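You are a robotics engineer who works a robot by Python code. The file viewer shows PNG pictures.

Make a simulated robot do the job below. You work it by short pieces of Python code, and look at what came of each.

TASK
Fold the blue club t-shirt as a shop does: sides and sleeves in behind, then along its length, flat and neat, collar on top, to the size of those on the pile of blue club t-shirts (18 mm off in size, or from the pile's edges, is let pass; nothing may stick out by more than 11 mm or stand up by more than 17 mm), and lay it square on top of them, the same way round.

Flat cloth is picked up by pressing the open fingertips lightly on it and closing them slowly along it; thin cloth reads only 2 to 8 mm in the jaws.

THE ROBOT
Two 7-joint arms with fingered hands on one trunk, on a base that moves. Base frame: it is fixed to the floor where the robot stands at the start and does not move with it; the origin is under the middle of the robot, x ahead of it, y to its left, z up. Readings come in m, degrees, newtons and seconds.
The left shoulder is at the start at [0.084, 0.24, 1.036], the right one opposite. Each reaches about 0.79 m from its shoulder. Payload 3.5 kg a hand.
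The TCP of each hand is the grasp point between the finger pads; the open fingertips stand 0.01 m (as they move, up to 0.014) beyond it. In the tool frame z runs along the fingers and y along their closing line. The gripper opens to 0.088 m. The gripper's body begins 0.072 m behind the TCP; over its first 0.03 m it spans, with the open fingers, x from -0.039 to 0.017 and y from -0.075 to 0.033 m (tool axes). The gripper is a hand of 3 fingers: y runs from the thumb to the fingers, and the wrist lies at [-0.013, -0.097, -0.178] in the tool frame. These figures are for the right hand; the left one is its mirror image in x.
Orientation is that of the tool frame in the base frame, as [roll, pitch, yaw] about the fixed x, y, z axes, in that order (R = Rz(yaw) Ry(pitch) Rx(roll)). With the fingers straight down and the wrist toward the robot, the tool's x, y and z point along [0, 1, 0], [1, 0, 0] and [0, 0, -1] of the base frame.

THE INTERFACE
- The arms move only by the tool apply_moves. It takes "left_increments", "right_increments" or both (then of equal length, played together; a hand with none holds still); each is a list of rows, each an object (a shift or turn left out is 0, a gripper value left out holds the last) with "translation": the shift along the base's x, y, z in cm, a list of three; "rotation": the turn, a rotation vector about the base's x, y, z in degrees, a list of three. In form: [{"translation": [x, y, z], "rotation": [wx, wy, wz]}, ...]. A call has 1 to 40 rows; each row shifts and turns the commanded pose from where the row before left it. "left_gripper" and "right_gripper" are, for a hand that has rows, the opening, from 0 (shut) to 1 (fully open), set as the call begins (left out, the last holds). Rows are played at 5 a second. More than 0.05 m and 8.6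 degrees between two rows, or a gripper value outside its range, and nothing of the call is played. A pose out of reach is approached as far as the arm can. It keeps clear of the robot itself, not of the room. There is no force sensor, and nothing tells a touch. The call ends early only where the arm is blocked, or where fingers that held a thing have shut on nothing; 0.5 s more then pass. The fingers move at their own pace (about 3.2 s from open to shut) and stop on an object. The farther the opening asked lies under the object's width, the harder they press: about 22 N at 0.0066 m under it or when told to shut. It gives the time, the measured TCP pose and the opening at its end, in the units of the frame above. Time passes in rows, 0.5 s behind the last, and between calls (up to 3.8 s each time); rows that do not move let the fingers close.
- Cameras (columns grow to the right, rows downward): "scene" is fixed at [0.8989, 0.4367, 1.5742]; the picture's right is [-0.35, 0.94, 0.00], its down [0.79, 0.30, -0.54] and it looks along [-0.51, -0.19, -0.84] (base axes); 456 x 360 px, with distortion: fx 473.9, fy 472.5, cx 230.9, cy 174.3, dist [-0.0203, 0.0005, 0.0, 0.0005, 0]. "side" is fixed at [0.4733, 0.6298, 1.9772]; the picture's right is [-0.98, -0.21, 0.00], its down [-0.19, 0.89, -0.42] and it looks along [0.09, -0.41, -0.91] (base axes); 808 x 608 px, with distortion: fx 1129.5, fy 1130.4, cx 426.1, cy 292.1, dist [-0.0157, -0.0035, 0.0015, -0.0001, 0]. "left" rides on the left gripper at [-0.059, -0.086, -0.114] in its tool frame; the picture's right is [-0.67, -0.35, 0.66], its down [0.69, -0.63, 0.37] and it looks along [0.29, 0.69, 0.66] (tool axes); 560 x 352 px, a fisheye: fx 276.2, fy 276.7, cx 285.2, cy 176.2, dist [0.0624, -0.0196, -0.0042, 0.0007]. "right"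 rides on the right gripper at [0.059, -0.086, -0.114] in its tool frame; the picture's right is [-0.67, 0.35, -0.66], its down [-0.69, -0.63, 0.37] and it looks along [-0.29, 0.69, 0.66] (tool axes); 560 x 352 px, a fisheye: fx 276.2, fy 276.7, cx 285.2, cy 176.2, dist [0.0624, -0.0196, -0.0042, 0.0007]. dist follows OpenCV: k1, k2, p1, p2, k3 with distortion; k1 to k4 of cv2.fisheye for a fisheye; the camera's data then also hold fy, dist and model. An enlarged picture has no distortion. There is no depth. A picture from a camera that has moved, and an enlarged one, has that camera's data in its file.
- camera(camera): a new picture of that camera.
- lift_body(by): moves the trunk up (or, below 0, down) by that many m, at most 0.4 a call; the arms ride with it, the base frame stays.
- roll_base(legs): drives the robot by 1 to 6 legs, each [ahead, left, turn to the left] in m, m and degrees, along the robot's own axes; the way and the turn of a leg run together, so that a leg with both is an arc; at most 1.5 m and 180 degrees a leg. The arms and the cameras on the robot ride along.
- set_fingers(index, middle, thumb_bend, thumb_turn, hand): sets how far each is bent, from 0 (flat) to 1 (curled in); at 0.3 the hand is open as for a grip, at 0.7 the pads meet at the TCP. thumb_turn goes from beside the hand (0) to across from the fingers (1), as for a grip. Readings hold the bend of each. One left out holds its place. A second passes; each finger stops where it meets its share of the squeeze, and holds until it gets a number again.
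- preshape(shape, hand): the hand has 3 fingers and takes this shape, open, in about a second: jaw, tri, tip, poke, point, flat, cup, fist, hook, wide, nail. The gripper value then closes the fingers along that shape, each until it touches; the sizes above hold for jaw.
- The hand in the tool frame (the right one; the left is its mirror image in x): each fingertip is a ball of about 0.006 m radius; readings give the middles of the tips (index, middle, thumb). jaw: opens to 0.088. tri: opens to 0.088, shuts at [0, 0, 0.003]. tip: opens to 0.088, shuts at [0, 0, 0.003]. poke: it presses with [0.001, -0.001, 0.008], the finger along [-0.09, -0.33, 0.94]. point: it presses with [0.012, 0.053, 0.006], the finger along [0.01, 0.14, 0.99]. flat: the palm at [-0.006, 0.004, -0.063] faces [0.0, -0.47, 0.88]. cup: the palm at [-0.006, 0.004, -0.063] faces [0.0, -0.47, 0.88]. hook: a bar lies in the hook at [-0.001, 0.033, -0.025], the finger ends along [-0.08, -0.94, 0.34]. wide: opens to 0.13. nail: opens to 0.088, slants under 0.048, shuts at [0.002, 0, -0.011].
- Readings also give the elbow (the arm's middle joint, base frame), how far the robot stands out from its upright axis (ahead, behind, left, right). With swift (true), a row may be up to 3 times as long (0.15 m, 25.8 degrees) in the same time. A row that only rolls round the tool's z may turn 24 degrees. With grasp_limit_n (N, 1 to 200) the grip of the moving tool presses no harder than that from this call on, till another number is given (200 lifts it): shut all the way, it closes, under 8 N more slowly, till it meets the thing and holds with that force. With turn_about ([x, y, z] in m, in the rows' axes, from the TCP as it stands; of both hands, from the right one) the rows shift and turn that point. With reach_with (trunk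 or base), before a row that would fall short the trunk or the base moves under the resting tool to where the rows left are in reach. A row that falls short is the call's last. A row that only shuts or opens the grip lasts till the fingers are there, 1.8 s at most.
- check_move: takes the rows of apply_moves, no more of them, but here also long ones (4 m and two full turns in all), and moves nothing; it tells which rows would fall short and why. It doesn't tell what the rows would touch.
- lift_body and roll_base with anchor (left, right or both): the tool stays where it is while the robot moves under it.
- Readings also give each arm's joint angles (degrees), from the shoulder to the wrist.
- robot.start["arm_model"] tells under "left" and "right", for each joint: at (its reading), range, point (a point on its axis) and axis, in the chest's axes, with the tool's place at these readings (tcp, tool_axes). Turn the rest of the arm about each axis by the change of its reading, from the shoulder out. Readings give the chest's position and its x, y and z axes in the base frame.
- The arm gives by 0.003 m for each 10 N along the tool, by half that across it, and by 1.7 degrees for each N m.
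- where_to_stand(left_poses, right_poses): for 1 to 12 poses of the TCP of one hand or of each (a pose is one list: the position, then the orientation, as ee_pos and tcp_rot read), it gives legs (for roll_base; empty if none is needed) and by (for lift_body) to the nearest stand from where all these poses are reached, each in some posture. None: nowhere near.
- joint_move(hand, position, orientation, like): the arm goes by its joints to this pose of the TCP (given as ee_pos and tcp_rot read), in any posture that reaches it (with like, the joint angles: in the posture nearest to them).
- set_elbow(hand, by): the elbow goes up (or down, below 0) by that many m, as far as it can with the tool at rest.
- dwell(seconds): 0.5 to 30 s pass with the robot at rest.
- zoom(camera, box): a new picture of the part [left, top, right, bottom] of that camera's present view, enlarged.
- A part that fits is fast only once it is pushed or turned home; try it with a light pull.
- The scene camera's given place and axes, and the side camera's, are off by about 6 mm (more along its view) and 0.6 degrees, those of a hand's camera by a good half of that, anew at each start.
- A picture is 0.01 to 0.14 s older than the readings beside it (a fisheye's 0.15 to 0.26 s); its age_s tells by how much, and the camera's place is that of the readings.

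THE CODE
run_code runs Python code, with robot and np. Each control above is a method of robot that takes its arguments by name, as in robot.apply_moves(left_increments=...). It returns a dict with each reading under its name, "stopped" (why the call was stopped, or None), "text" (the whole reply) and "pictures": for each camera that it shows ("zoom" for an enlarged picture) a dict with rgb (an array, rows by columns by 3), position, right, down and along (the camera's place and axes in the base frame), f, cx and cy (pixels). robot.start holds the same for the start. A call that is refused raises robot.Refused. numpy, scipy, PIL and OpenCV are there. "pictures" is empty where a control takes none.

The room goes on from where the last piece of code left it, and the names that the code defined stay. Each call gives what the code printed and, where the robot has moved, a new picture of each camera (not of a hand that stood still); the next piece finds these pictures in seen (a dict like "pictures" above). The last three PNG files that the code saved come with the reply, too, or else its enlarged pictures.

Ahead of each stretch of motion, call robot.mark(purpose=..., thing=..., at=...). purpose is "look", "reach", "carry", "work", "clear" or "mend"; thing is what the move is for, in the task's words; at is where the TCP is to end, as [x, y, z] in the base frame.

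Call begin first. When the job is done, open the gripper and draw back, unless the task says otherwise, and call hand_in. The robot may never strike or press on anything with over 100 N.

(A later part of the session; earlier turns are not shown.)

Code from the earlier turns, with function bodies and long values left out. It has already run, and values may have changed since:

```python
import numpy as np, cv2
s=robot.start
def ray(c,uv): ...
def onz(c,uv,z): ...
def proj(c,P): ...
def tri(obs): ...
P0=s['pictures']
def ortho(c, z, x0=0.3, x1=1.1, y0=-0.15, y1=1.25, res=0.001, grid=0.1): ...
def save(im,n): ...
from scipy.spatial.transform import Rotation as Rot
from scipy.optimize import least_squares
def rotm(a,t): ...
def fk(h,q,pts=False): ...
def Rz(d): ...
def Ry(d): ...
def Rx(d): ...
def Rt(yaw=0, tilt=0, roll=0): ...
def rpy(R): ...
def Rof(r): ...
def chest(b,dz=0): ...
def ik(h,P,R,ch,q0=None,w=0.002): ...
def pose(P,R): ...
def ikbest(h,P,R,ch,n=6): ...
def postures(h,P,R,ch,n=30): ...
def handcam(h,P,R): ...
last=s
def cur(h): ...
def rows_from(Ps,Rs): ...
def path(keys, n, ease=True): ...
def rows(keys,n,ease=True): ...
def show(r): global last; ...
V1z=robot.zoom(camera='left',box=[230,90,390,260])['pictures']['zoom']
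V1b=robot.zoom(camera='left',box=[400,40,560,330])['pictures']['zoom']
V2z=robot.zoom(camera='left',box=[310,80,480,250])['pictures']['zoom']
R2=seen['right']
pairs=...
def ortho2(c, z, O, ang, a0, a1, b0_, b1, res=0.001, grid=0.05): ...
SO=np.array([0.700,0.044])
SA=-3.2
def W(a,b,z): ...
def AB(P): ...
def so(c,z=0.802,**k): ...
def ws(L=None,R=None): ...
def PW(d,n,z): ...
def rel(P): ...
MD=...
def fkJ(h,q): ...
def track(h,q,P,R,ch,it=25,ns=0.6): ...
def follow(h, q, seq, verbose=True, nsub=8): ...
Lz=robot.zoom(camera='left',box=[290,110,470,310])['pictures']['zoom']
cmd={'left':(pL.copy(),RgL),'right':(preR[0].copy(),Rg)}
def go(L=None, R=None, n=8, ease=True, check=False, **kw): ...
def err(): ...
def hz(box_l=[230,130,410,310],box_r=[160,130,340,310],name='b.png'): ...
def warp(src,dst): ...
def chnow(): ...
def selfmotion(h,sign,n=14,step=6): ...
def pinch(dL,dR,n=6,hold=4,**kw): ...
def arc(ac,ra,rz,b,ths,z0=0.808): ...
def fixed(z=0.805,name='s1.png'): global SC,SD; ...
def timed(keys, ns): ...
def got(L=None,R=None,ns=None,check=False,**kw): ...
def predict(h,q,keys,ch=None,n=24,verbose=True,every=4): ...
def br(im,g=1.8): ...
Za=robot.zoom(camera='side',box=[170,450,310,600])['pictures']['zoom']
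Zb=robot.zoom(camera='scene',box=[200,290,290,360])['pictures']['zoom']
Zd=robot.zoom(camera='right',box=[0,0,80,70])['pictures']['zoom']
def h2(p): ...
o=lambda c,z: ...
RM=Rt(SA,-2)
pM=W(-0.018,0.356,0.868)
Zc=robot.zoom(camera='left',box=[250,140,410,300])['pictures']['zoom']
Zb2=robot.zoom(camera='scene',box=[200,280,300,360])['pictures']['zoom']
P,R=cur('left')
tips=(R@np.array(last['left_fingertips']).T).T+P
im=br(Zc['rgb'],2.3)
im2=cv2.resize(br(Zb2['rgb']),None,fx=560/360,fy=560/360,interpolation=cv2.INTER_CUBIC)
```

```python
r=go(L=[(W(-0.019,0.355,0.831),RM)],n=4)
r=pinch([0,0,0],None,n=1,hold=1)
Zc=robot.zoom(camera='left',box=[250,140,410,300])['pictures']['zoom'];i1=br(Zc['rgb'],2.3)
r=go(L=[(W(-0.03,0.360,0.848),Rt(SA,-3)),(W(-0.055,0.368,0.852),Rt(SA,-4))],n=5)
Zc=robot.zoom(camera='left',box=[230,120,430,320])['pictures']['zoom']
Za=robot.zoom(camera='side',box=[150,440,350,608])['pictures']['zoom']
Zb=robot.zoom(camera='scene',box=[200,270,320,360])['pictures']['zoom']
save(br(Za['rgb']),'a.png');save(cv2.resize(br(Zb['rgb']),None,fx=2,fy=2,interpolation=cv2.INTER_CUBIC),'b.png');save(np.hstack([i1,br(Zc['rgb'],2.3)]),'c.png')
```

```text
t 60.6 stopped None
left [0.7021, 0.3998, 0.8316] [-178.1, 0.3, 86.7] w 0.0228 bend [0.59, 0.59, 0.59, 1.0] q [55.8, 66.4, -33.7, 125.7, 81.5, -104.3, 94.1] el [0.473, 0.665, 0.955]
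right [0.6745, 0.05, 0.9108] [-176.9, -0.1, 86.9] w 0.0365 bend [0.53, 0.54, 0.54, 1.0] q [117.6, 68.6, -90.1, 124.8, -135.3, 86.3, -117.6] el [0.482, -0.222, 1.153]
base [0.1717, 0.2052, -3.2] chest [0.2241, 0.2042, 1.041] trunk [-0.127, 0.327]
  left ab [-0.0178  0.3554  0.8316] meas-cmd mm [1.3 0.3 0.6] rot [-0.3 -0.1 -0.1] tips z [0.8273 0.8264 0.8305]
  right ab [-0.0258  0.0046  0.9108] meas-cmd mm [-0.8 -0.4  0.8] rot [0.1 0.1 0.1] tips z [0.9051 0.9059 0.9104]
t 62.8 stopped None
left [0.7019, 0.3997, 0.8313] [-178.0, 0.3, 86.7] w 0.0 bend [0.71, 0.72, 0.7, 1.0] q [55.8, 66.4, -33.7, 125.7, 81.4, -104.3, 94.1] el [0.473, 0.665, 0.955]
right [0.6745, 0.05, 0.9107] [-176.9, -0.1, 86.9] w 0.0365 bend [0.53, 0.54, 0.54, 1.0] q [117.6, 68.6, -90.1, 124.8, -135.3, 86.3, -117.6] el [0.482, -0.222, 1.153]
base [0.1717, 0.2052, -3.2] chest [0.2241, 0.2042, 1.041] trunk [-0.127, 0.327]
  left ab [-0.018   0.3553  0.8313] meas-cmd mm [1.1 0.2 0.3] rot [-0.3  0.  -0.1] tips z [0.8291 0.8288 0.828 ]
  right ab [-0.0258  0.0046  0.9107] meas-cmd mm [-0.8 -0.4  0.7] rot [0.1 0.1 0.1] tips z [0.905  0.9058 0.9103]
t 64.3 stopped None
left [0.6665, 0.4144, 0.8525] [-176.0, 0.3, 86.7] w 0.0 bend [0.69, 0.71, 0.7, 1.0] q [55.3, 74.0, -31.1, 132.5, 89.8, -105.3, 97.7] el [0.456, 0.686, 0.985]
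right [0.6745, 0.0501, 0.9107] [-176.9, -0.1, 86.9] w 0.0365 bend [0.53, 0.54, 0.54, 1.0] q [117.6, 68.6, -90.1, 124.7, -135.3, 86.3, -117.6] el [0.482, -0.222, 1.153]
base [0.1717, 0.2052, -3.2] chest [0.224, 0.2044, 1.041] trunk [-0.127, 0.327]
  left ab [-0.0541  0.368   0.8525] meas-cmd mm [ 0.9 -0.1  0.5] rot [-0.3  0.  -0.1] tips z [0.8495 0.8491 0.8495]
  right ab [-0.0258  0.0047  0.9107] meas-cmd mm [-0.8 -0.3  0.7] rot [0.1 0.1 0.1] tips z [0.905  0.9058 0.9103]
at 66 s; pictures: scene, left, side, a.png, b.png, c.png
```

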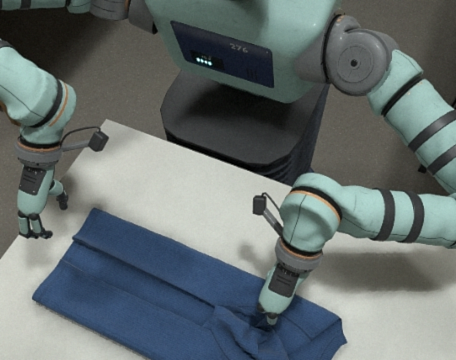

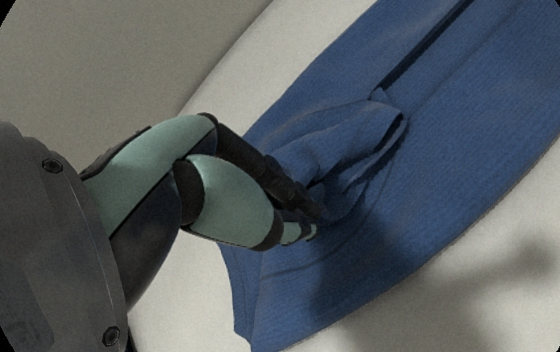

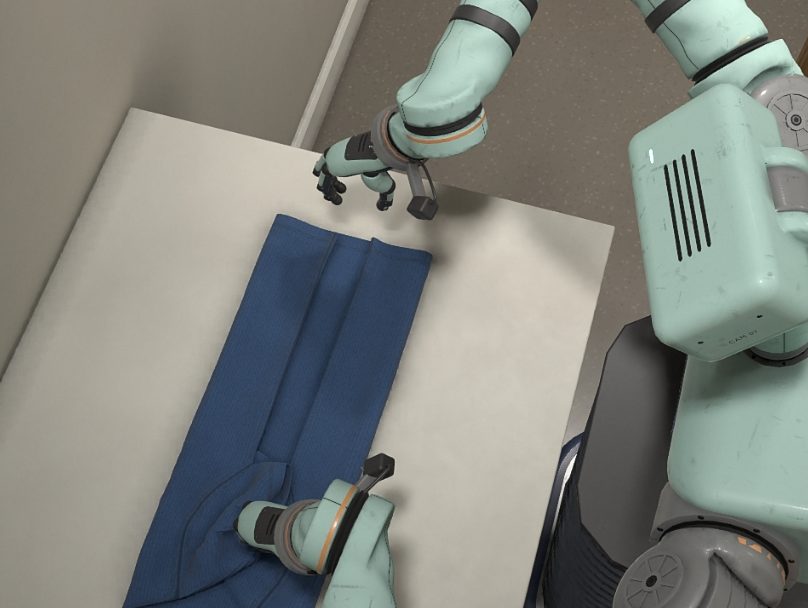

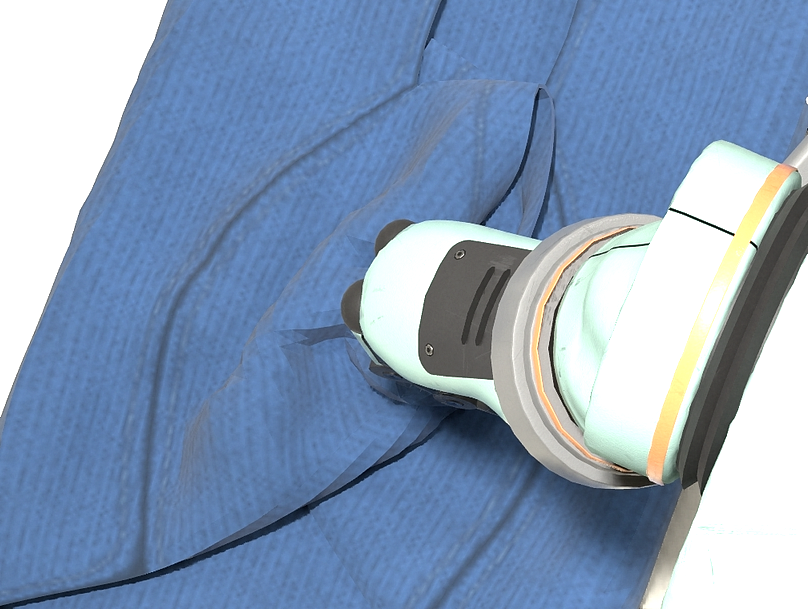

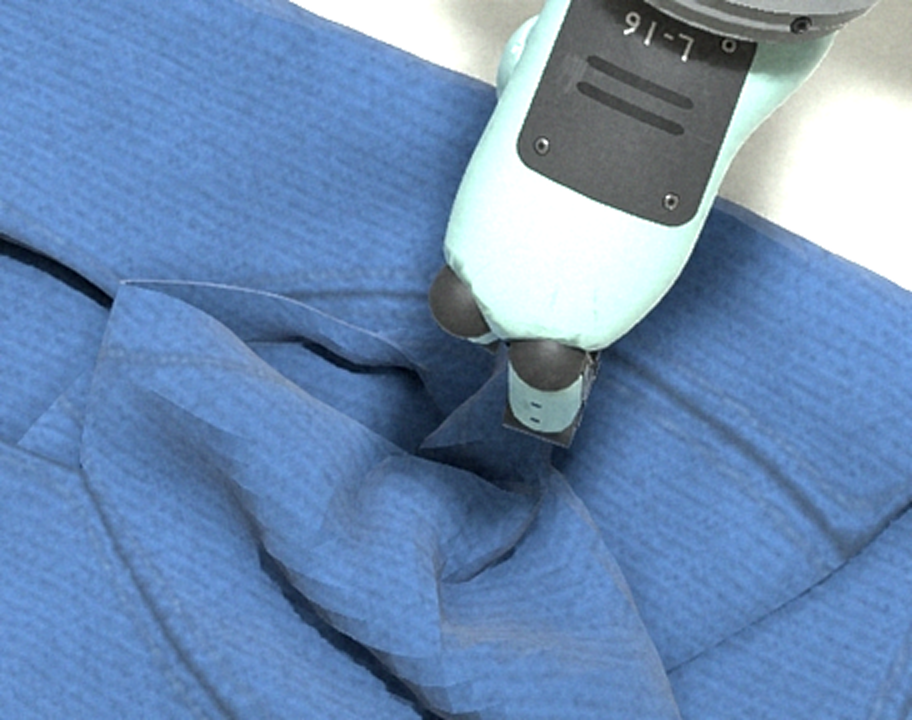

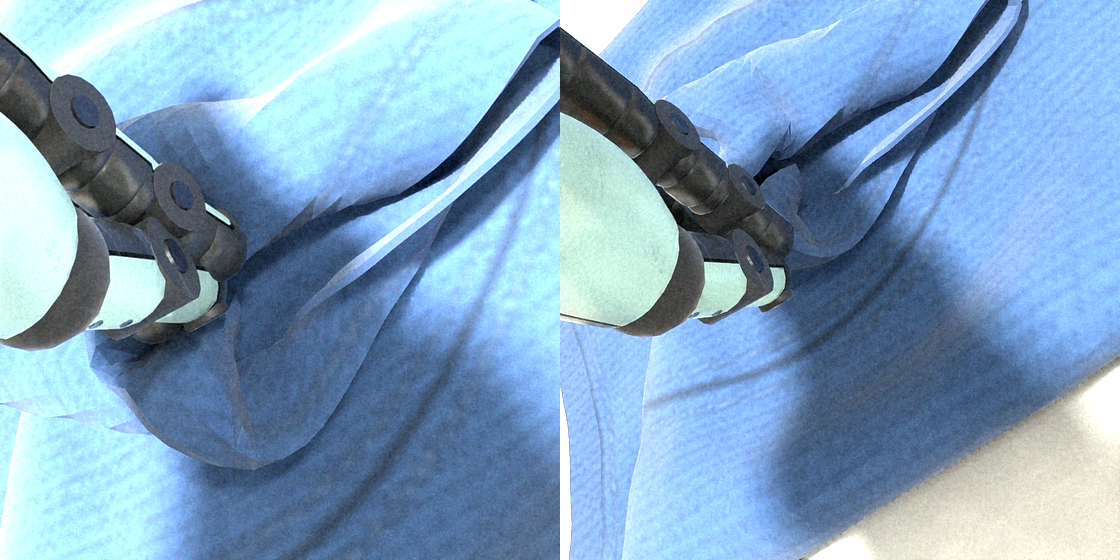

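```python
def corr(c,x):
    # x: shift (3, m) and turn (3, rad) in the camera's own axes
    A=np.stack([c['right'],c['down'],c['along']],1);d=dict(c)
    d['position']=c['position']+A@x[:3];B=A@Rot.from_rotvec(x[3:]).as_matrix()
    d['right'],d['down'],d['along']=B.T;return d
def tipsw(r,h): return (Rof(r[h+'_tcp_rot'])@np.array(r[h+'_fingertips']).T).T+np.array(r[h+'_ee_pos'])
pts3={'HN':(-0.182,0,0.8035),'AN':(-0.182,0.292,0.804),'CN':(-0.217,0.278,0.806),'NN':(-0.055,0.500,0.803),'NF':(0.058,0.499,0.803),'AF':(0.185,0.291,0.804),'CF':(0.222,0.276,0.806),'SN':(-0.152,0.455,0.804),'SF':(0.158,0.452,0.804),'HF':(0.183,-0.001,0.8035)}
obsL=[(P0['left'],'HN',(516.5,40)),(P0['left'],'AN',(399.5,155)),(P0['left'],'CN',(417,162)),(P0['left'],'NN',(284.5,182.5)),(P0['left'],'AF',(312,65)),(P0['left'],'CF',(310,56.5)),
(V1b,'NN',(142,318)),(V1b,'NF',(144,239)),(V1b,'AF',(374,97)),(V1b,'CF',(387,67)),(V1b,'AN',(552,531)),(V1b,'SN',(193,412)),(V1b,'SF',(181,172)),(Lz,'AN',(310,58)),(Lz,'CN',(411,105))]
OL=[(c,W(*pts3[k]),uv,0.002) for c,k,uv in obsL]+[(P0['left'],t_,uv,0.001) for t_,uv in zip(tipsw(s,'left'),[(281,160.5),(267.5,177),(349,302)])]
obsR=[(P0['right'],'HN',(185.5,178)),(P0['right'],'HF',(287,85)),(P0['right'],'AN',(61.5,34.5)),(P0['right'],'CN',(45,47)),(R2,'AN',(147,138)),(R2,'CN',(137,159)),(R2,'AF',(261,53)),(R2,'CF',(271,51))]
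OR=[(c,W(*pts3[k]),uv,0.002) for c,k,uv in obsR]+[(P0['right'],t_,uv,0.001) for t_,uv in zip(tipsw(s,'right'),[(299,164),(312.5,178.5),(234,304)])]
def calib(O):
    def f(x):
        out=[]
        for c,P,uv,sg in O:
            cc=corr(c,x);d=ray(cc,uv)[0];v=P-cc['position'];out+=list((v-d*(v@d))/sg)
        return np.r_[out,x[:3]/0.004,x[3:]/0.007]
    r=least_squares(f,np.zeros(6),x_scale=0.003);n=len(O)
    print('before mm',np.round(np.linalg.norm(f(np.zeros(6))[:3*n].reshape(-1,3),axis=1)*[o[3]*1000 for o in O],1))
    print('after mm',np.round(np.linalg.norm(r.fun[:3*n].reshape(-1,3),axis=1)*[o[3]*1000 for o in O],1));print(r.x[:3]*1000,np.degrees(r.x[3:]));return r.x
XL=calib(OL);XR=calib(OR)
CL=lambda c:corr(c,XL);CR=lambda c:corr(c,XR)
for k,(a,b) in pairs.items(): print(k,tri([(CL(V1z),a),(CL(V2z),b)]))
Zc=robot.zoom(camera='left',box=[280,140,380,240])['pictures']['zoom']
Zb=robot.zoom(camera='scene',box=[225,300,285,348])['pictures']['zoom']
save(br(Zc['rgb'],2.3),'c.png');save(cv2.resize(br(Zb['rgb'],2.1),None,fx=2,fy=2,interpolation=cv2.INTER_CUBIC),'b.png')
```

```text
before mm [ 6.5  9.9  7.1  9.2 10.   9.5  8.4  8.9 10.6 10.2  8.2  9.1  6.8  6.7
  5.9  6.3  5.3  5.8]
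after mm [2.3 2.8 1.1 2.2 0.7 1.9 0.9 1.6 2.2 1.8 1.1 1.6 2.3 3.1 1.3 1.6 0.5 0.7]
[-3.5383  3.6654  2.794 ] [ 0.2075 -0.4419 -0.2331]
before mm [3.1 4.6 0.6 2.4 1.7 2.6 1.3 3.7 3.7 3.2 2.2]
after mm [1.7 3.7 1.2 1.  2.2 1.7 2.9 2.2 1.3 1.1 1.9]
[-1.2983  3.2248  1.096 ] [0.194  0.1382 0.2051]
funnel top (array([0.7838, 0.8809, 0.8598]), [0.0001, 0.0001])
bow (array([0.7638, 0.7975, 0.8592]), [0.0005, 0.0005])
collar R (array([0.9066, 0.8437, 0.849 ]), [0.0004, 0.0004])
shoulder R (array([0.892 , 0.7967, 0.8551]), [0.0003, 0.0003])
cabin TR (array([0.774 , 0.8425, 0.8571]), [0.0007, 0.0007])
gold R (array([0.6817, 0.812 , 0.8624]), [0.0001, 0.0001])
at 69 s; pictures: c.png, b.png
```

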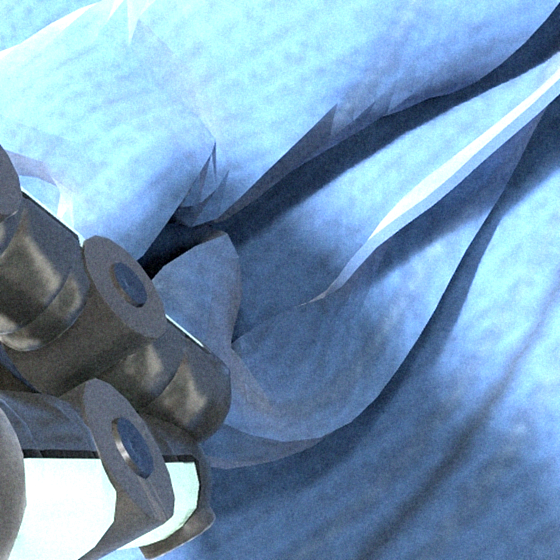

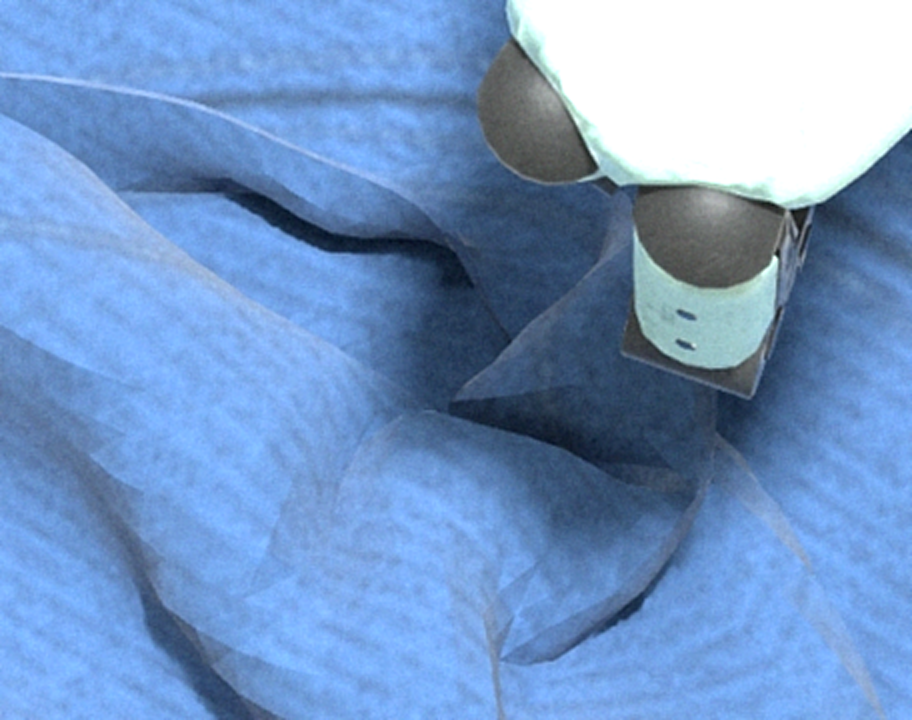

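```python
Zc_=CL(Zc)
for nm,obs in {'tip':[(Zc_,(226,232)),(Zb,h2((452,400)))],'inner cuff kink':[(Zc_,(315,300)),(Zb,h2((450,245)))],'outer kink':[(Zc_,(215,160)),(Zb,h2((420,412)))],'rim near':[(Zc_,(300,442)),(Zb,h2((620,195)))],'flap edge':[(Zc_,(232,345)),(Zb,h2((590,270)))]}.items():
    p,e=tri(obs);print(nm,AB(p)[0],e)
save(np.hstack([br(ortho2(c,0.828,SO,SA,-0.08,0.06,0.29,0.41,res=0.0002,grid=0.01),2.1) for c in (Zc_,Zb)]),'a.png')
```

```text
tip [-0.0216  0.3552  0.8218] [0.0009, 0.0009]
inner cuff kink [-0.0371  0.35    0.8213] [0.0004, 0.0004]
outer kink [-0.0171  0.3512  0.8276] [0.0027, 0.0027]
rim near [-0.0494  0.3632  0.8196] [0.001, 0.001]
flap edge [-0.0382  0.3625  0.8267] [0.0022, 0.0022]
at 69 s; pictures: a.png
```

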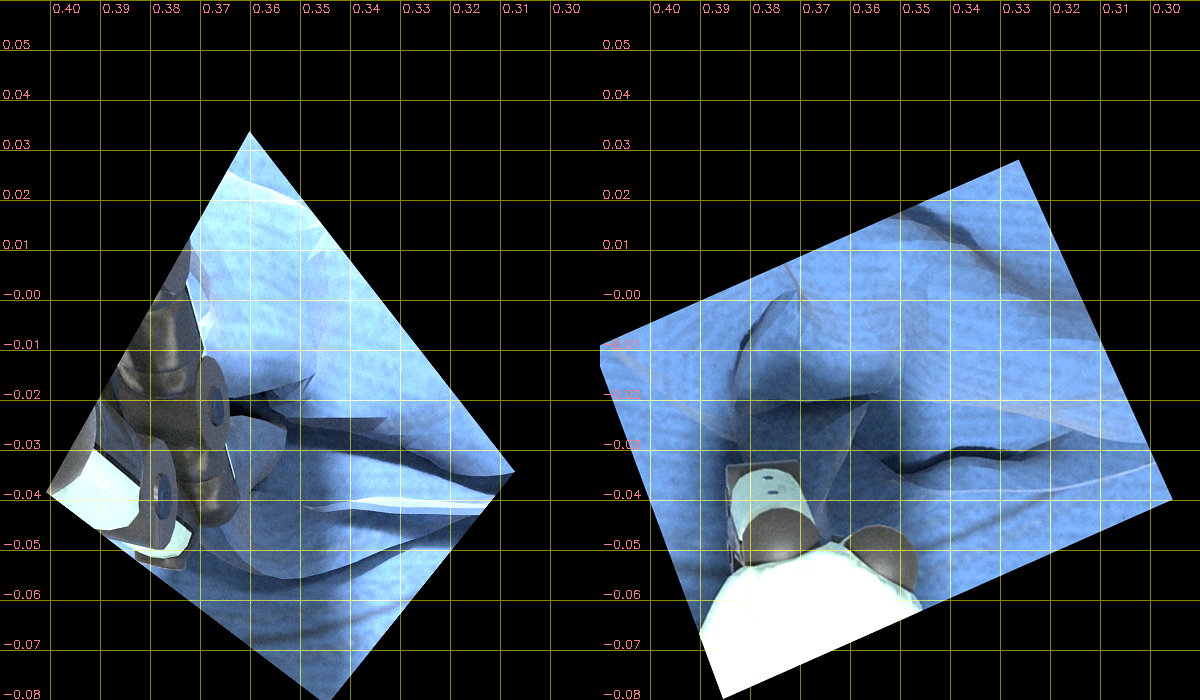

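```python
RS=Rt(SA-18,3);eS=Rz(SA-18)[:,0]
p0=W(-0.0175,0.356,0.8265)
robot.mark(purpose='mend',thing='smooth the far sleeve of the blue club t-shirt',at=(p0-0.028*eS).tolist())
kL=[(W(-0.032,0.361,0.866),Rt(SA-10,0)),(p0+[0,0,0.025],RS),(p0,RS),(p0-0.028*eS,RS)]
r=got(L=kL,ns=[3,2,3,6],left_gripper=0.15)
def look3():
    global Za,Zb,Zc
    Zc=robot.zoom(camera='left',box=[240,130,420,310])['pictures']['zoom']
    Za=robot.zoom(camera='side',box=[150,440,350,608])['pictures']['zoom']
    Zb=robot.zoom(camera='scene',box=[200,270,320,360])['pictures']['zoom']
    save(br(Za['rgb']),'a.png');save(cv2.resize(br(Zb['rgb']),None,fx=2,fy=2,interpolation=cv2.INTER_CUBIC),'b.png');save(br(Zc['rgb'],2.3),'c.png')
look3()
```

```text
t 72.4 stopped None
left [0.6767, 0.4106, 0.8269] [177.0, 0.1, 68.4] w 0.0144 bend [0.64, 0.64, 0.63, 1.0] q [40.2, 70.4, -21.1, 130.9, 77.1, -85.6, 66.2] el [0.422, 0.694, 0.943]
right [0.6743, 0.0501, 0.9108] [-177.0, -0.1, 86.9] w 0.0365 bend [0.53, 0.54, 0.54, 1.0] q [117.6, 68.5, -90.1, 124.7, -135.3, 86.3, -117.6] el [0.482, -0.222, 1.153]
base [0.1717, 0.2052, -3.2] chest [0.2236, 0.2044, 1.0413] trunk [-0.127, 0.327]
  left ab [-0.0437  0.3647  0.8269] meas-cmd mm [0.4 0.1 0.4] rot [-0.1  0.  -0.4] tips z [0.8243 0.8249 0.8243]
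  right ab [-0.026   0.0047  0.9108] meas-cmd mm [-1.  -0.3  0.8] rot [ 0.1 -0.   0.1] tips z [0.9052 0.9059 0.9103]
at 72 s; pictures: scene, left, side, a.png, b.png, c.png
```

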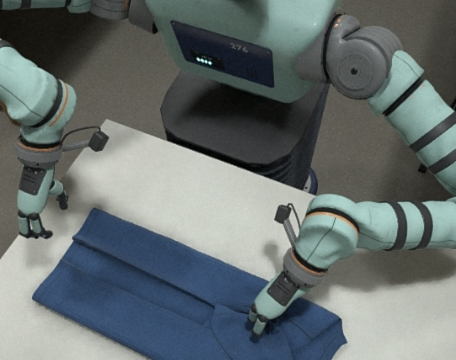

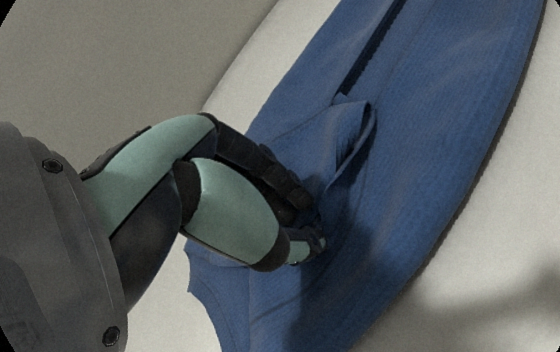

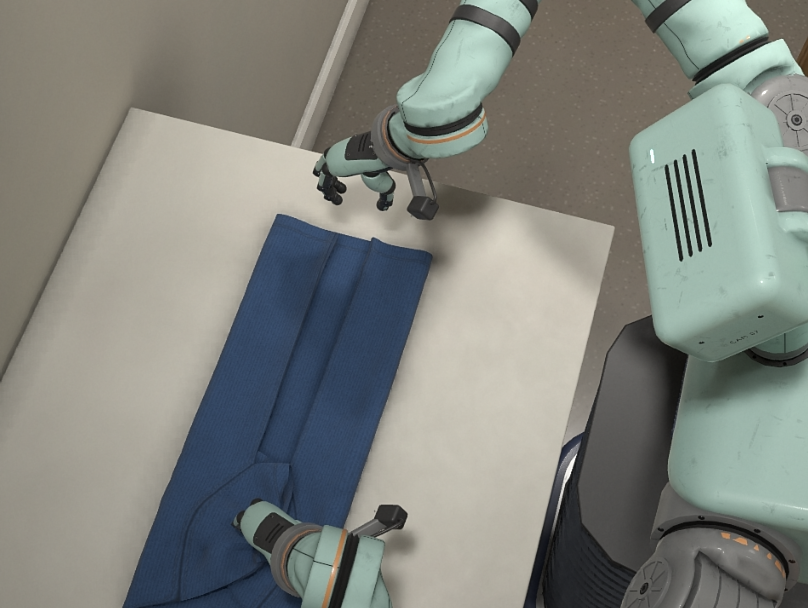

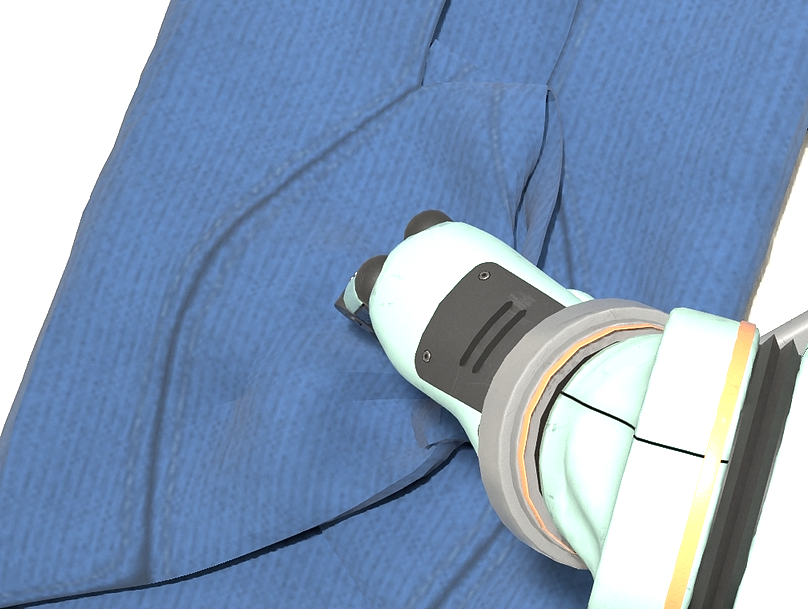

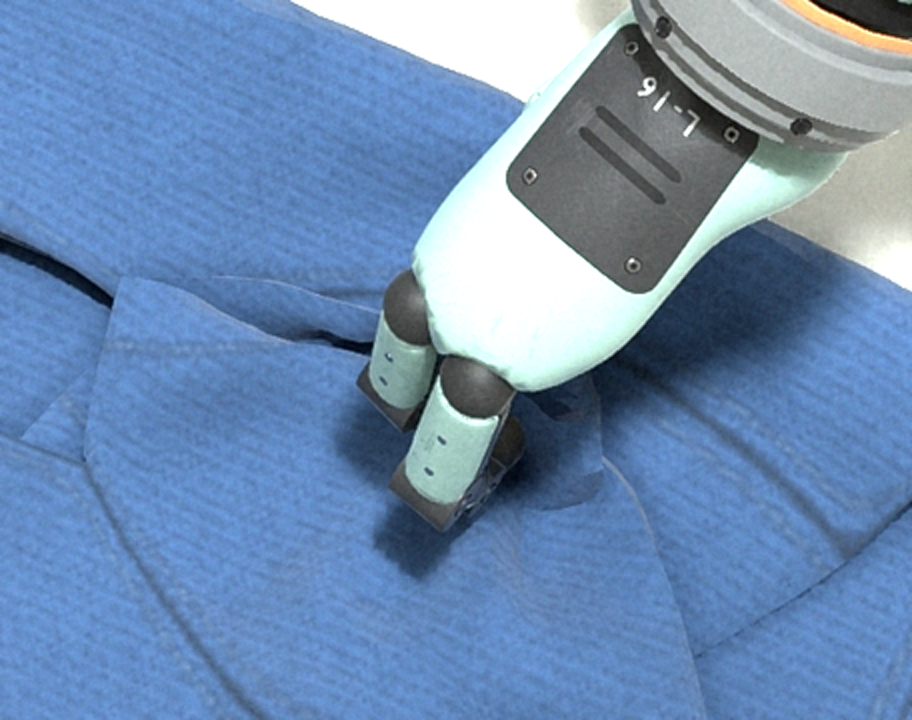

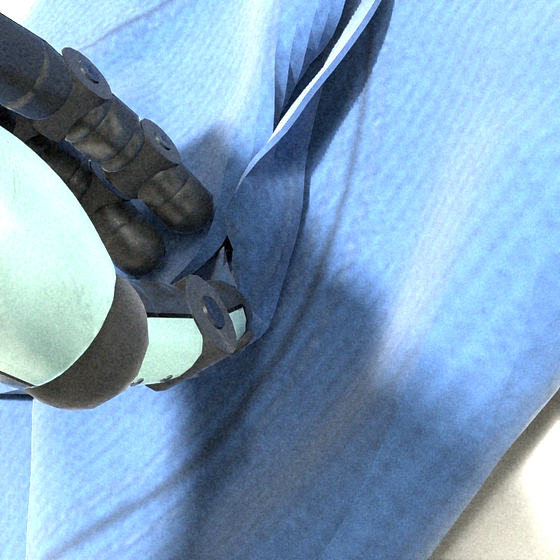

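```python
p1=cmd['left'][0]
RS2=Rt(SA-14,12)
kL=[(p1-0.004*eS+[0,0,0.0025],RS2),(p1-0.024*eS+[0,0,0.001],RS2),(p1-0.030*eS+[0,0,0.018],Rt(SA-16,6)),(p1-0.02*eS+[0,-0.01,0.06],Rt(SA-22,-3))]
predict('left',last['left_joint angles'],[cmd['left']]+kL,n=10,every=1);
```

```text
[-0.044  0.365  0.826] [40, 70, -21, 130, 77, -85, 66] elbow [0.422 0.693 0.941] 0.0
[-0.044  0.365  0.828] [38, 70, -20, 132, 72, -84, 68] elbow [0.415 0.695 0.937] 0.0
[-0.045  0.365  0.829] [35, 69, -19, 134, 68, -83, 69] elbow [0.408 0.696 0.932] 0.0
[-0.047  0.366  0.829] [32, 69, -17, 136, 63, -82, 71] elbow [0.399 0.698 0.926] 0.0
[-0.062  0.37   0.828] [28, 70, -15, 139, 61, -80, 72] elbow [0.384 0.705 0.929] 0.0
[-0.07   0.373  0.83 ] [28, 73, -14, 139, 65, -81, 72] elbow [0.382 0.71  0.939] 0.0
[-0.072  0.374  0.84 ] [31, 75, -14, 139, 72, -82, 71] elbow [0.39  0.712 0.955] 0.0
[-0.072  0.374  0.85 ] [35, 77, -15, 138, 79, -84, 70] elbow [0.4   0.711 0.969] 0.0
[-0.071  0.371  0.861] [40, 78, -17, 136, 85, -86, 69] elbow [0.411 0.709 0.98 ] 0.0
[-0.068  0.367  0.873] [46, 78, -19, 134, 92, -89, 68] elbow [0.426 0.704 0.989] 0.0
[-0.063  0.361  0.887] [52, 77, -22, 131, 98, -93, 68] elbow [0.442 0.696 0.997] 0.0
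at 72 s; pictures: none, as the robot has not moved
```

```python
RS2=Rt(SA-14,10)
kL=[(p1-0.004*eS+[0,0,0.0015],RS2),(p1-0.024*eS+[0,0,0.000],RS2),(p1-0.030*eS+[0,0,0.018],Rt(SA-16,4)),(p1-0.02*eS+[0,-0.01,0.06],Rt(SA-22,-3))]
r=got(L=kL,ns=[2,4,2,3])
look3()
```

```text
t 75.8 stopped None
left [0.6589, 0.4078, 0.8862] [-177.0, 0.3, 64.8] w 0.0144 bend [0.64, 0.64, 0.63, 1.0] q [52.6, 77.1, -21.7, 131.2, 98.4, -94.0, 68.2] el [0.442, 0.697, 0.997]
right [0.6744, 0.0501, 0.9108] [-176.9, -0.1, 86.9] w 0.0365 bend [0.53, 0.54, 0.54, 1.0] q [117.6, 68.6, -90.1, 124.8, -135.3, 86.3, -117.6] el [0.482, -0.222, 1.152]
base [0.1717, 0.2052, -3.2] chest [0.224, 0.2044, 1.0409] trunk [-0.127, 0.327]
  left ab [-0.0613  0.3609  0.8862] meas-cmd mm [ 1.3  0.  -0.3] rot [-0.3  0.1 -0. ] tips z [0.8824 0.8829 0.885 ]
  right ab [-0.0259  0.0047  0.9108] meas-cmd mm [-0.9 -0.3  0.8] rot [0.1 0.1 0.1] tips z [0.9051 0.9059 0.9104]
at 76 s; pictures: scene, left, side, a.png, b.png, c.png
```

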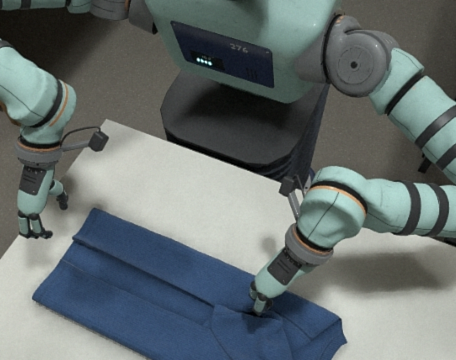

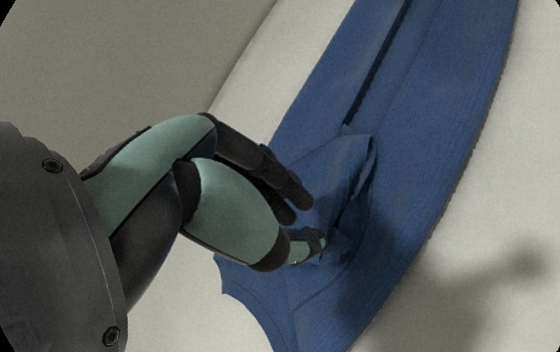

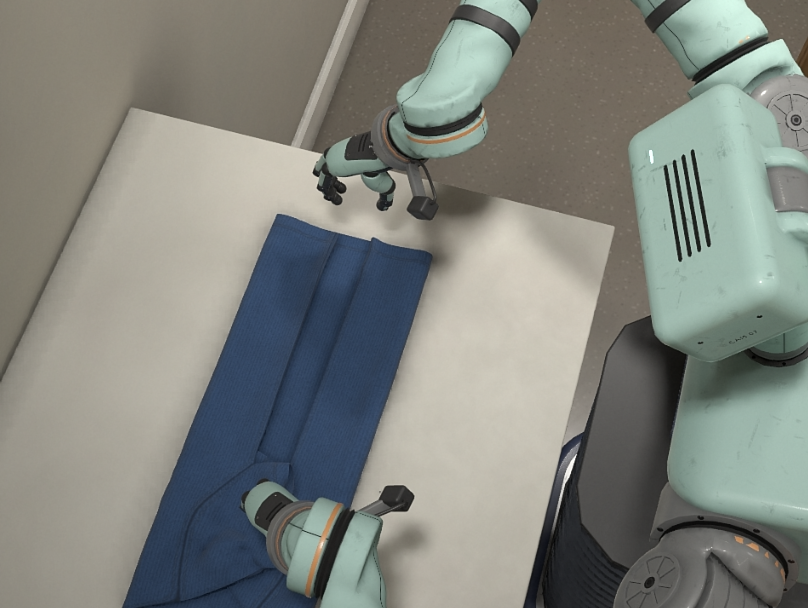

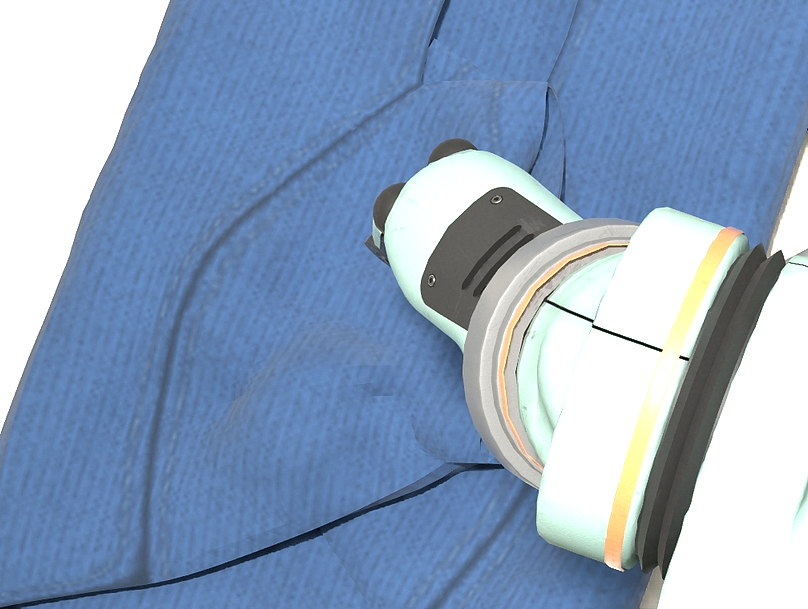

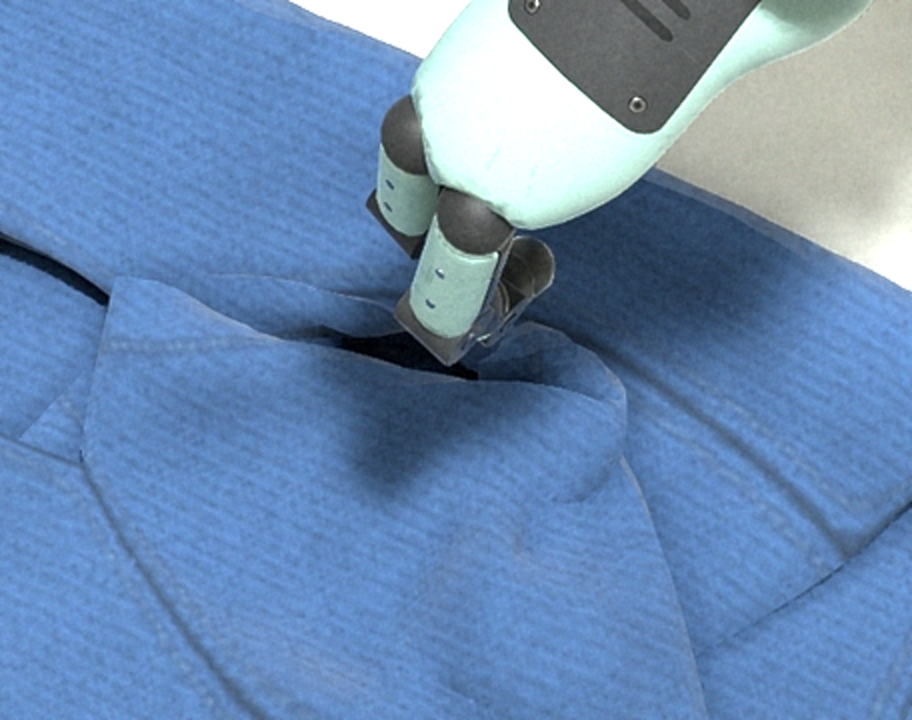

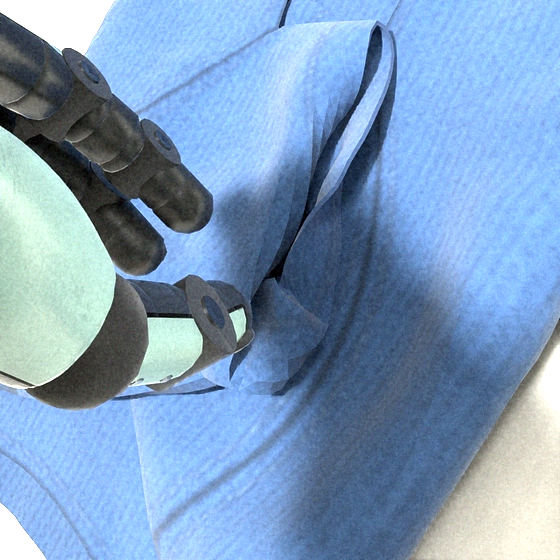

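```python
Zd=CR(robot.zoom(camera='right',box=[0,0,90,90])['pictures']['zoom'])
Zc_=CL(Zc)
for nm,obs in {'low corner':[(Zc_,(377,22)),(Zb,h2((115,277)))],'rim vertex':[(Zc_,(230,385)),(Zb,h2((625,405)))],'rim near':[(Zc_,(327,325)),(Zb,h2((530,322)))],'tip':[(Zc_,(272,278)),(Zb,h2((478,370)))],'corner':[(Zc_,(284,393)),(Zb,h2((590,350)))]}.items():
    p,e=tri(obs);print(nm,AB(p)[0],e)
fixed(0.808);save(br(Zd['rgb']),'c.png')
```

```text
low corner [-0.0294  0.2836  0.8208] [0.0004, 0.0004]
rim vertex [-0.0468  0.3915  0.8236] [0.0009, 0.0009]
rim near [-0.0578  0.3657  0.8141] [0.0019, 0.0019]
tip [-0.0416  0.3611  0.8229] [0.0007, 0.0007]
corner [-0.0574  0.3831  0.8172] [0.0017, 0.0017]
at 76 s; pictures: s1.png, c.png
```

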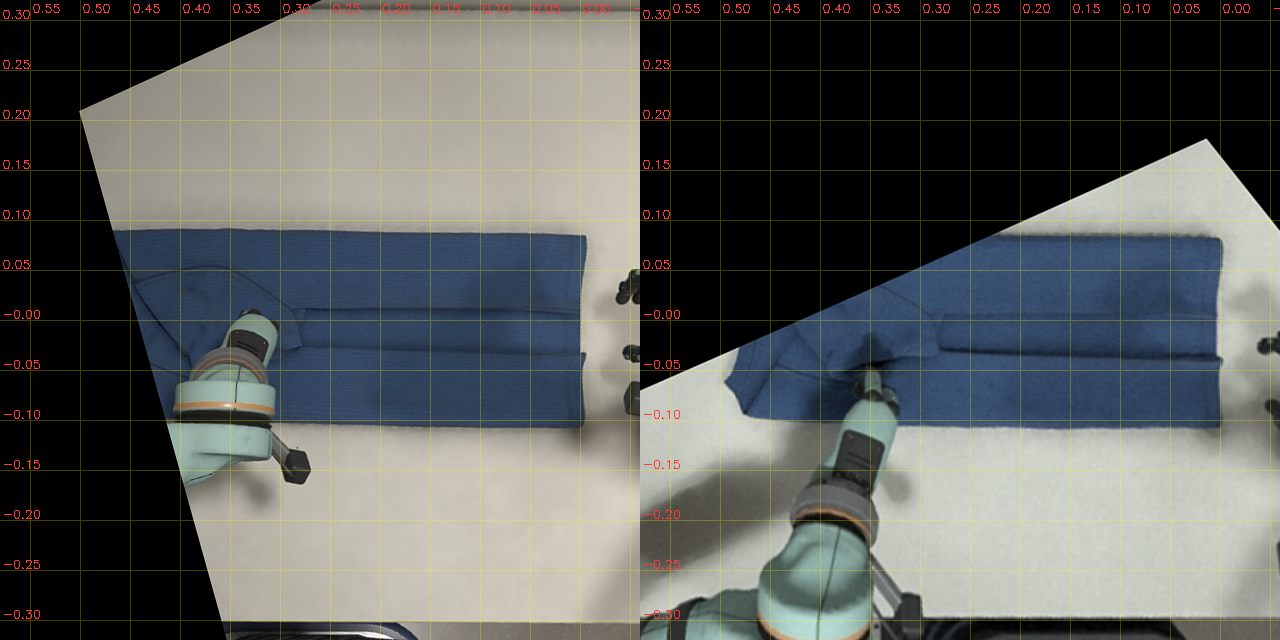

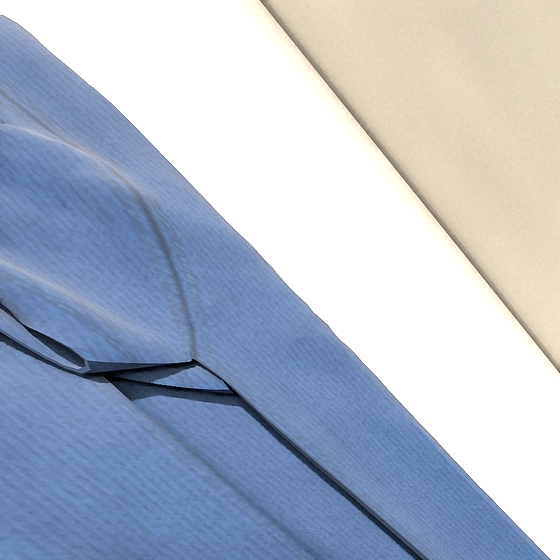

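```python
def segd(p1,q1,p2,q2):
    t=np.linspace(0,1,12)[:,None];A=p1+(q1-p1)*t;B=p2+(q2-p2)*t
    return np.linalg.norm(A[:,None]-B[None],axis=2).min()
def caps(h,P,R,pts):
    sx=-1 if h=='left' else 1;T=lambda v:P+R@np.array([v[0]*sx,v[1],v[2]])
    return [(pts[1],pts[3],0.06),(pts[3],pts[4],0.055),(pts[4],pts[5],0.048),(pts[5],pts[6],0.058),(pts[6],T([-0.012,-0.045,-0.11]),0.045),(T([-0.005,-0.02,-0.085]),T([0,0,-0.04]),0.035),(T([0,0,-0.04]),T([0,0,0]),0.022),(T([0.059,-0.086,-0.118]),T([0.04,-0.08,-0.14]),0.026)]
def clear(cl,cr): return min(segd(a[0],a[1],b[0],b[1])-a[2]-b[2] for a in cl for b in cr)
def sim(qs,seq,nsub=8,verbose=True):
    # seq: (name,(PL,RL),(PR,RR),base,ride); poses in the world; ride: arms keep their joints
    qs={h:np.array(qs[h],float) for h in qs};prev=None;rep=[]
    for nm,Lp,Rp,b,ride in seq:
        b=np.array(b,float);tg={'left':Lp,'right':Rp};info={h:dict(e=0,m=999,z=9) for h in qs};cmin=9
        us=[1.]*3 if prev is None else np.linspace(0,1,nsub+1)[1:]
        for u in us:
            bp=b if prev is None else prev[1]+(b-prev[1])*u;ch=chest(bp);cs={};now={}
            for h in qs:
                if ride or tg[h] is None:
                    p,A,J,pts=fkJ(h,qs[h]);P=ch[1]@p+ch[0];R=ch[1]@A;pts=(ch[1]@pts.T).T+ch[0];ep=er=0
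                else:
                    if prev is None: P,R=tg[h]
                    else:
                        P0_,R0_=prev[0][h];P=P0_+(tg[h][0]-P0_)*u;R=Rot.from_rotvec(Rot.from_matrix(tg[h][1]@R0_.T).as_rotvec()*u).as_matrix()@R0_
                    qs[h],ep,er,pts=track(h,qs[h],P,R,ch,it=0)
                now[h]=(P,R);rg=MD[h]['rg'];i=info[h];i['e']=max(i['e'],ep+4*er) if prev is not None else ep+4*er
                i['m']=min(i['m'],np.min(np.minimum(qs[h]-rg[:,0],rg[:,1]-qs[h])));i['z']=min(i['z'],pts[3][2]);i['el']=pts[3];i['q']=qs[h].copy();cs[h]=caps(h,P,R,pts)
            if len(cs)==2: cmin=min(cmin,clear(cs['left'],cs['right']))
        prev=(now,b);rep.append((nm,info,cmin,now))
        if verbose:
            print(f'{nm:9s} gap {cmin*1000:.0f}',' | '.join(f"{h[0]} {np.round(i['q']).astype(int).tolist()} e{i['e']:.0f} m{i['m']:.0f} el{np.round(i['el'],2).tolist()} zmin{i['z']:.2f}" for h,i in info.items()))
    return rep
Bn=tuple(last['robot x, y, heading']);BA=(0.16,0.325,-14);BC=(0.163,0.435,32)
PO=np.array([0.777,0.868])
def pair(c,yaw,sep,tl,tr,skew):
    n=Rz(yaw)[:,1];c=np.array(c,float)
    return (c+n*sep/2,Rt(yaw,tl)),(c-n*sep/2,Rt(yaw+skew,tr))
yl,yr=-78,78
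foldseq=[('hem',(W(.062,.012,.812),Rt(SA+yl)),(W(-.085,.012,.812),Rt(SA+yr)),BA,0),
('apex',(W(.065,.26,1.04),Rt(SA+yl)),(W(-.082,.26,1.04),Rt(SA+yr)),BA,0),
('end',(W(.068,.51,.835),Rt(SA+yl,8)),(W(-.079,.51,.835),Rt(SA+yr,-3)),BA,0),
('sweep',(W(.068,.55,.85),Rt(SA+yl,0)),(W(-.079,.545,.85),Rt(SA+yr,8)),BA,0),
('up',(W(.068,.50,.93),Rt(SA+yl,0)),(W(-.10,.42,.93),Rt(SA+30,5)),BA,0)]
sk=25
carry=[('over',*pair(W(-.007,.28,.90),SA-90,.14,0,0,sk),BA,0),
('pinch',*pair(W(-.007,.262,.815),SA-90,.14,0,0,sk),BA,0),
('lift',*pair(W(-.02,.30,1.0),SA-80,.14,5,5,sk),BA,0),
('turn',*pair([0.75,0.25,1.14],-14-19,.14,35,35,sk),BA,0),
('roll',None,None,BC,1),
('farhigh',*pair(PW(.10,0,1.115),13,.14,52,52,sk),BC,0),
('near',*pair(PW(-.115,0,.885),13,.14,35,35,sk),BC,0)]
for q in ([87,46,-64,78,75,-77,0],[100,49,-85,79,79,-67,-10]):
    sim({'left':[90,30,-40,40,100,-80,-20],'right':q},foldseq+carry);print()
```

```text
hem       gap 60 l [94, 8, -47, 40, 94, -72, -6] e0 m31 el[0.59, 0.38, 0.98] zmin0.98 | r [70, 66, -52, 105, 125, -73, -22] e0 m39 el[0.36, -0.19, 0.99] zmin0.99
apex      gap 60 l [96, 51, -37, 78, 130, -107, 15] e0 m34 el[0.63, 0.59, 1.07] zmin0.98 | r [115, 37, -59, 91, 131, -83, 18] e0 m33 el[0.5, -0.03, 1.13] zmin1.00
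end       gap 60 l [44, 67, -10, 80, 135, -95, -30] e0 m29 el[0.52, 0.75, 0.94] zmin0.94 | r [112, -18, -68, 36, 109, -66, 2] e0 m5 el[0.48, 0.23, 1.03] zmin1.03
sweep     gap 63 l [48, 72, -13, 77, 136, -102, -28] e0 m28 el[0.52, 0.75, 0.97] zmin0.95 | r [110, -18, -66, 38, 105, -53, -2] e0 m5 el[0.48, 0.23, 1.02] zmin1.02
up        gap 80 l [61, 74, -18, 82, 140, -106, -14] e0 m24 el[0.55, 0.74, 1.01] zmin0.98 | r [130, 11, -84, 90, 89, -73, 99] e0 m12 el[0.5, 0.13, 1.16] zmin1.03
over      gap 14 l [77, 49, -33, 82, 124, -101, -5] e0 m26 el[0.61, 0.61, 0.97] zmin0.97 | r [148, 2, -113, 74, 150, -103, 171] e4 m1 el[0.46, 0.19, 1.21] zmin1.17
pinch     gap 14 l [69, 43, -33, 80, 113, -94, -13] e0 m41 el[0.6, 0.6, 0.93] zmin0.93 | r [143, -3, -121, 78, 143, -89, 171] e2 m1 el[0.47, 0.2, 1.17] zmin1.17
lift      gap 14 l [81, 60, -28, 90, 131, -100, 8] e0 m33 el[0.61, 0.65, 1.02] zmin0.94 | r [162, 6, -112, 76, 155, -108, 161] e0 m2 el[0.41, 0.2, 1.26] zmin1.19
turn      gap 13 l [90, 62, -30, 112, 77, -88, 71] e0 m32 el[0.61, 0.65, 1.06] zmin1.02 | r [154, 52, -103, 112, 82, -80, 123] e0 m7 el[0.39, -0.04, 1.29] zmin1.28
roll      gap 35 l [90, 62, -30, 112, 77, -88, 71] e0 m32 el[0.24, 0.98, 1.06] zmin1.06 | r [154, 52, -103, 112, 82, -80, 123] e0 m16 el[0.58, 0.35, 1.29] zmin1.29
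farhigh   gap 35 l [105, 28, -41, 34, 53, -23, 21] e0 m32 el[0.39, 0.86, 1.07] zmin1.03 | r [127, 40, -105, 63, 35, -43, 112] e0 m20 el[0.64, 0.42, 1.17] zmin1.17
near      gap 35 l [55, 49, -31, 109, 36, -58, 60] e0 m35 el[0.2, 0.96, 0.89] zmin0.89 | r [116, 38, -104, 109, 47, -92, 144] e0 m28 el[0.66, 0.43, 1.11] zmin1.11

hem       gap 60 l [94, 8, -47, 40, 94, -72, -6] e0 m31 el[0.59, 0.38, 0.98] zmin0.98 | r [85, 71, -73, 106, 131, -60, -31] e0 m33 el[0.37, -0.19, 1.04] zmin1.04
apex      gap 60 l [96, 51, -37, 78, 130, -107, 15] e0 m34 el[0.63, 0.59, 1.07] zmin0.98 | r [124, 42, -73, 92, 139, -71, 9] e0 m25 el[0.48, -0.03, 1.17] zmin1.06
end       gap 60 l [44, 67, -10, 80, 135, -95, -30] e0 m29 el[0.52, 0.75, 0.94] zmin0.94 | r [118, -16, -81, 36, 123, -59, -1] e0 m7 el[0.48, 0.23, 1.05] zmin1.05
sweep     gap 63 l [48, 72, -13, 77, 136, -102, -28] e0 m28 el[0.52, 0.75, 0.97] zmin0.95 | r [116, -16, -79, 38, 119, -47, -5] e0 m7 el[0.48, 0.23, 1.04] zmin1.04
up        gap 80 l [61, 74, -18, 82, 140, -106, -14] e0 m24 el[0.55, 0.74, 1.01] zmin0.98 | r [156, 7, -110, 90, 100, -39, 96] e0 m14 el[0.43, 0.18, 1.25] zmin1.07
over      gap 14 l [77, 49, -33, 82, 124, -101, -5] e0 m26 el[0.61, 0.61, 0.97] zmin0.97 | r [160, -5, -129, 74, 163, -88, 156] e7 m1 el[0.42, 0.24, 1.22] zmin1.22
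pinch     gap 14 l [69, 43, -33, 80, 113, -94, -13] e0 m41 el[0.6, 0.6, 0.93] zmin0.93 | r [153, -10, -133, 77, 156, -77, 159] e0 m1 el[0.44, 0.24, 1.18] zmin1.18
lift      gap 14 l [81, 60, -28, 90, 131, -100, 8] e0 m33 el[0.61, 0.65, 1.02] zmin0.94 | r [169, 2, -122, 76, 163, -97, 150] e7 m1 el[0.38, 0.22, 1.27] zmin1.20
turn      gap 13 l [90, 62, -30, 112, 77, -88, 71] e0 m32 el[0.61, 0.65, 1.06] zmin1.02 | r [164, 48, -117, 112, 81, -69, 124] e12 m1 el[0.36, -0.01, 1.32] zmin1.29
roll      gap 35 l [90, 62, -30, 112, 77, -88, 71] e0 m32 el[0.24, 0.98, 1.06] zmin1.06 | r [164, 48, -117, 112, 81, -69, 124] e0 m6 el[0.54, 0.35, 1.32] zmin1.32
farhigh   gap 35 l [105, 28, -41, 34, 53, -23, 21] e0 m32 el[0.39, 0.86, 1.07] zmin1.03 | r [133, 38, -117, 63, 36, -40, 121] e0 m10 el[0.63, 0.43, 1.19] zmin1.19
near      gap 35 l [55, 49, -31, 109, 36, -58, 60] e0 m35 el[0.2, 0.96, 0.89] zmin0.89 | r [125, 35, -115, 108, 49, -87, 152] e0 m20 el[0.64, 0.44, 1.15] zmin1.15
at 76 s; pictures: none, as the robot has not moved
```

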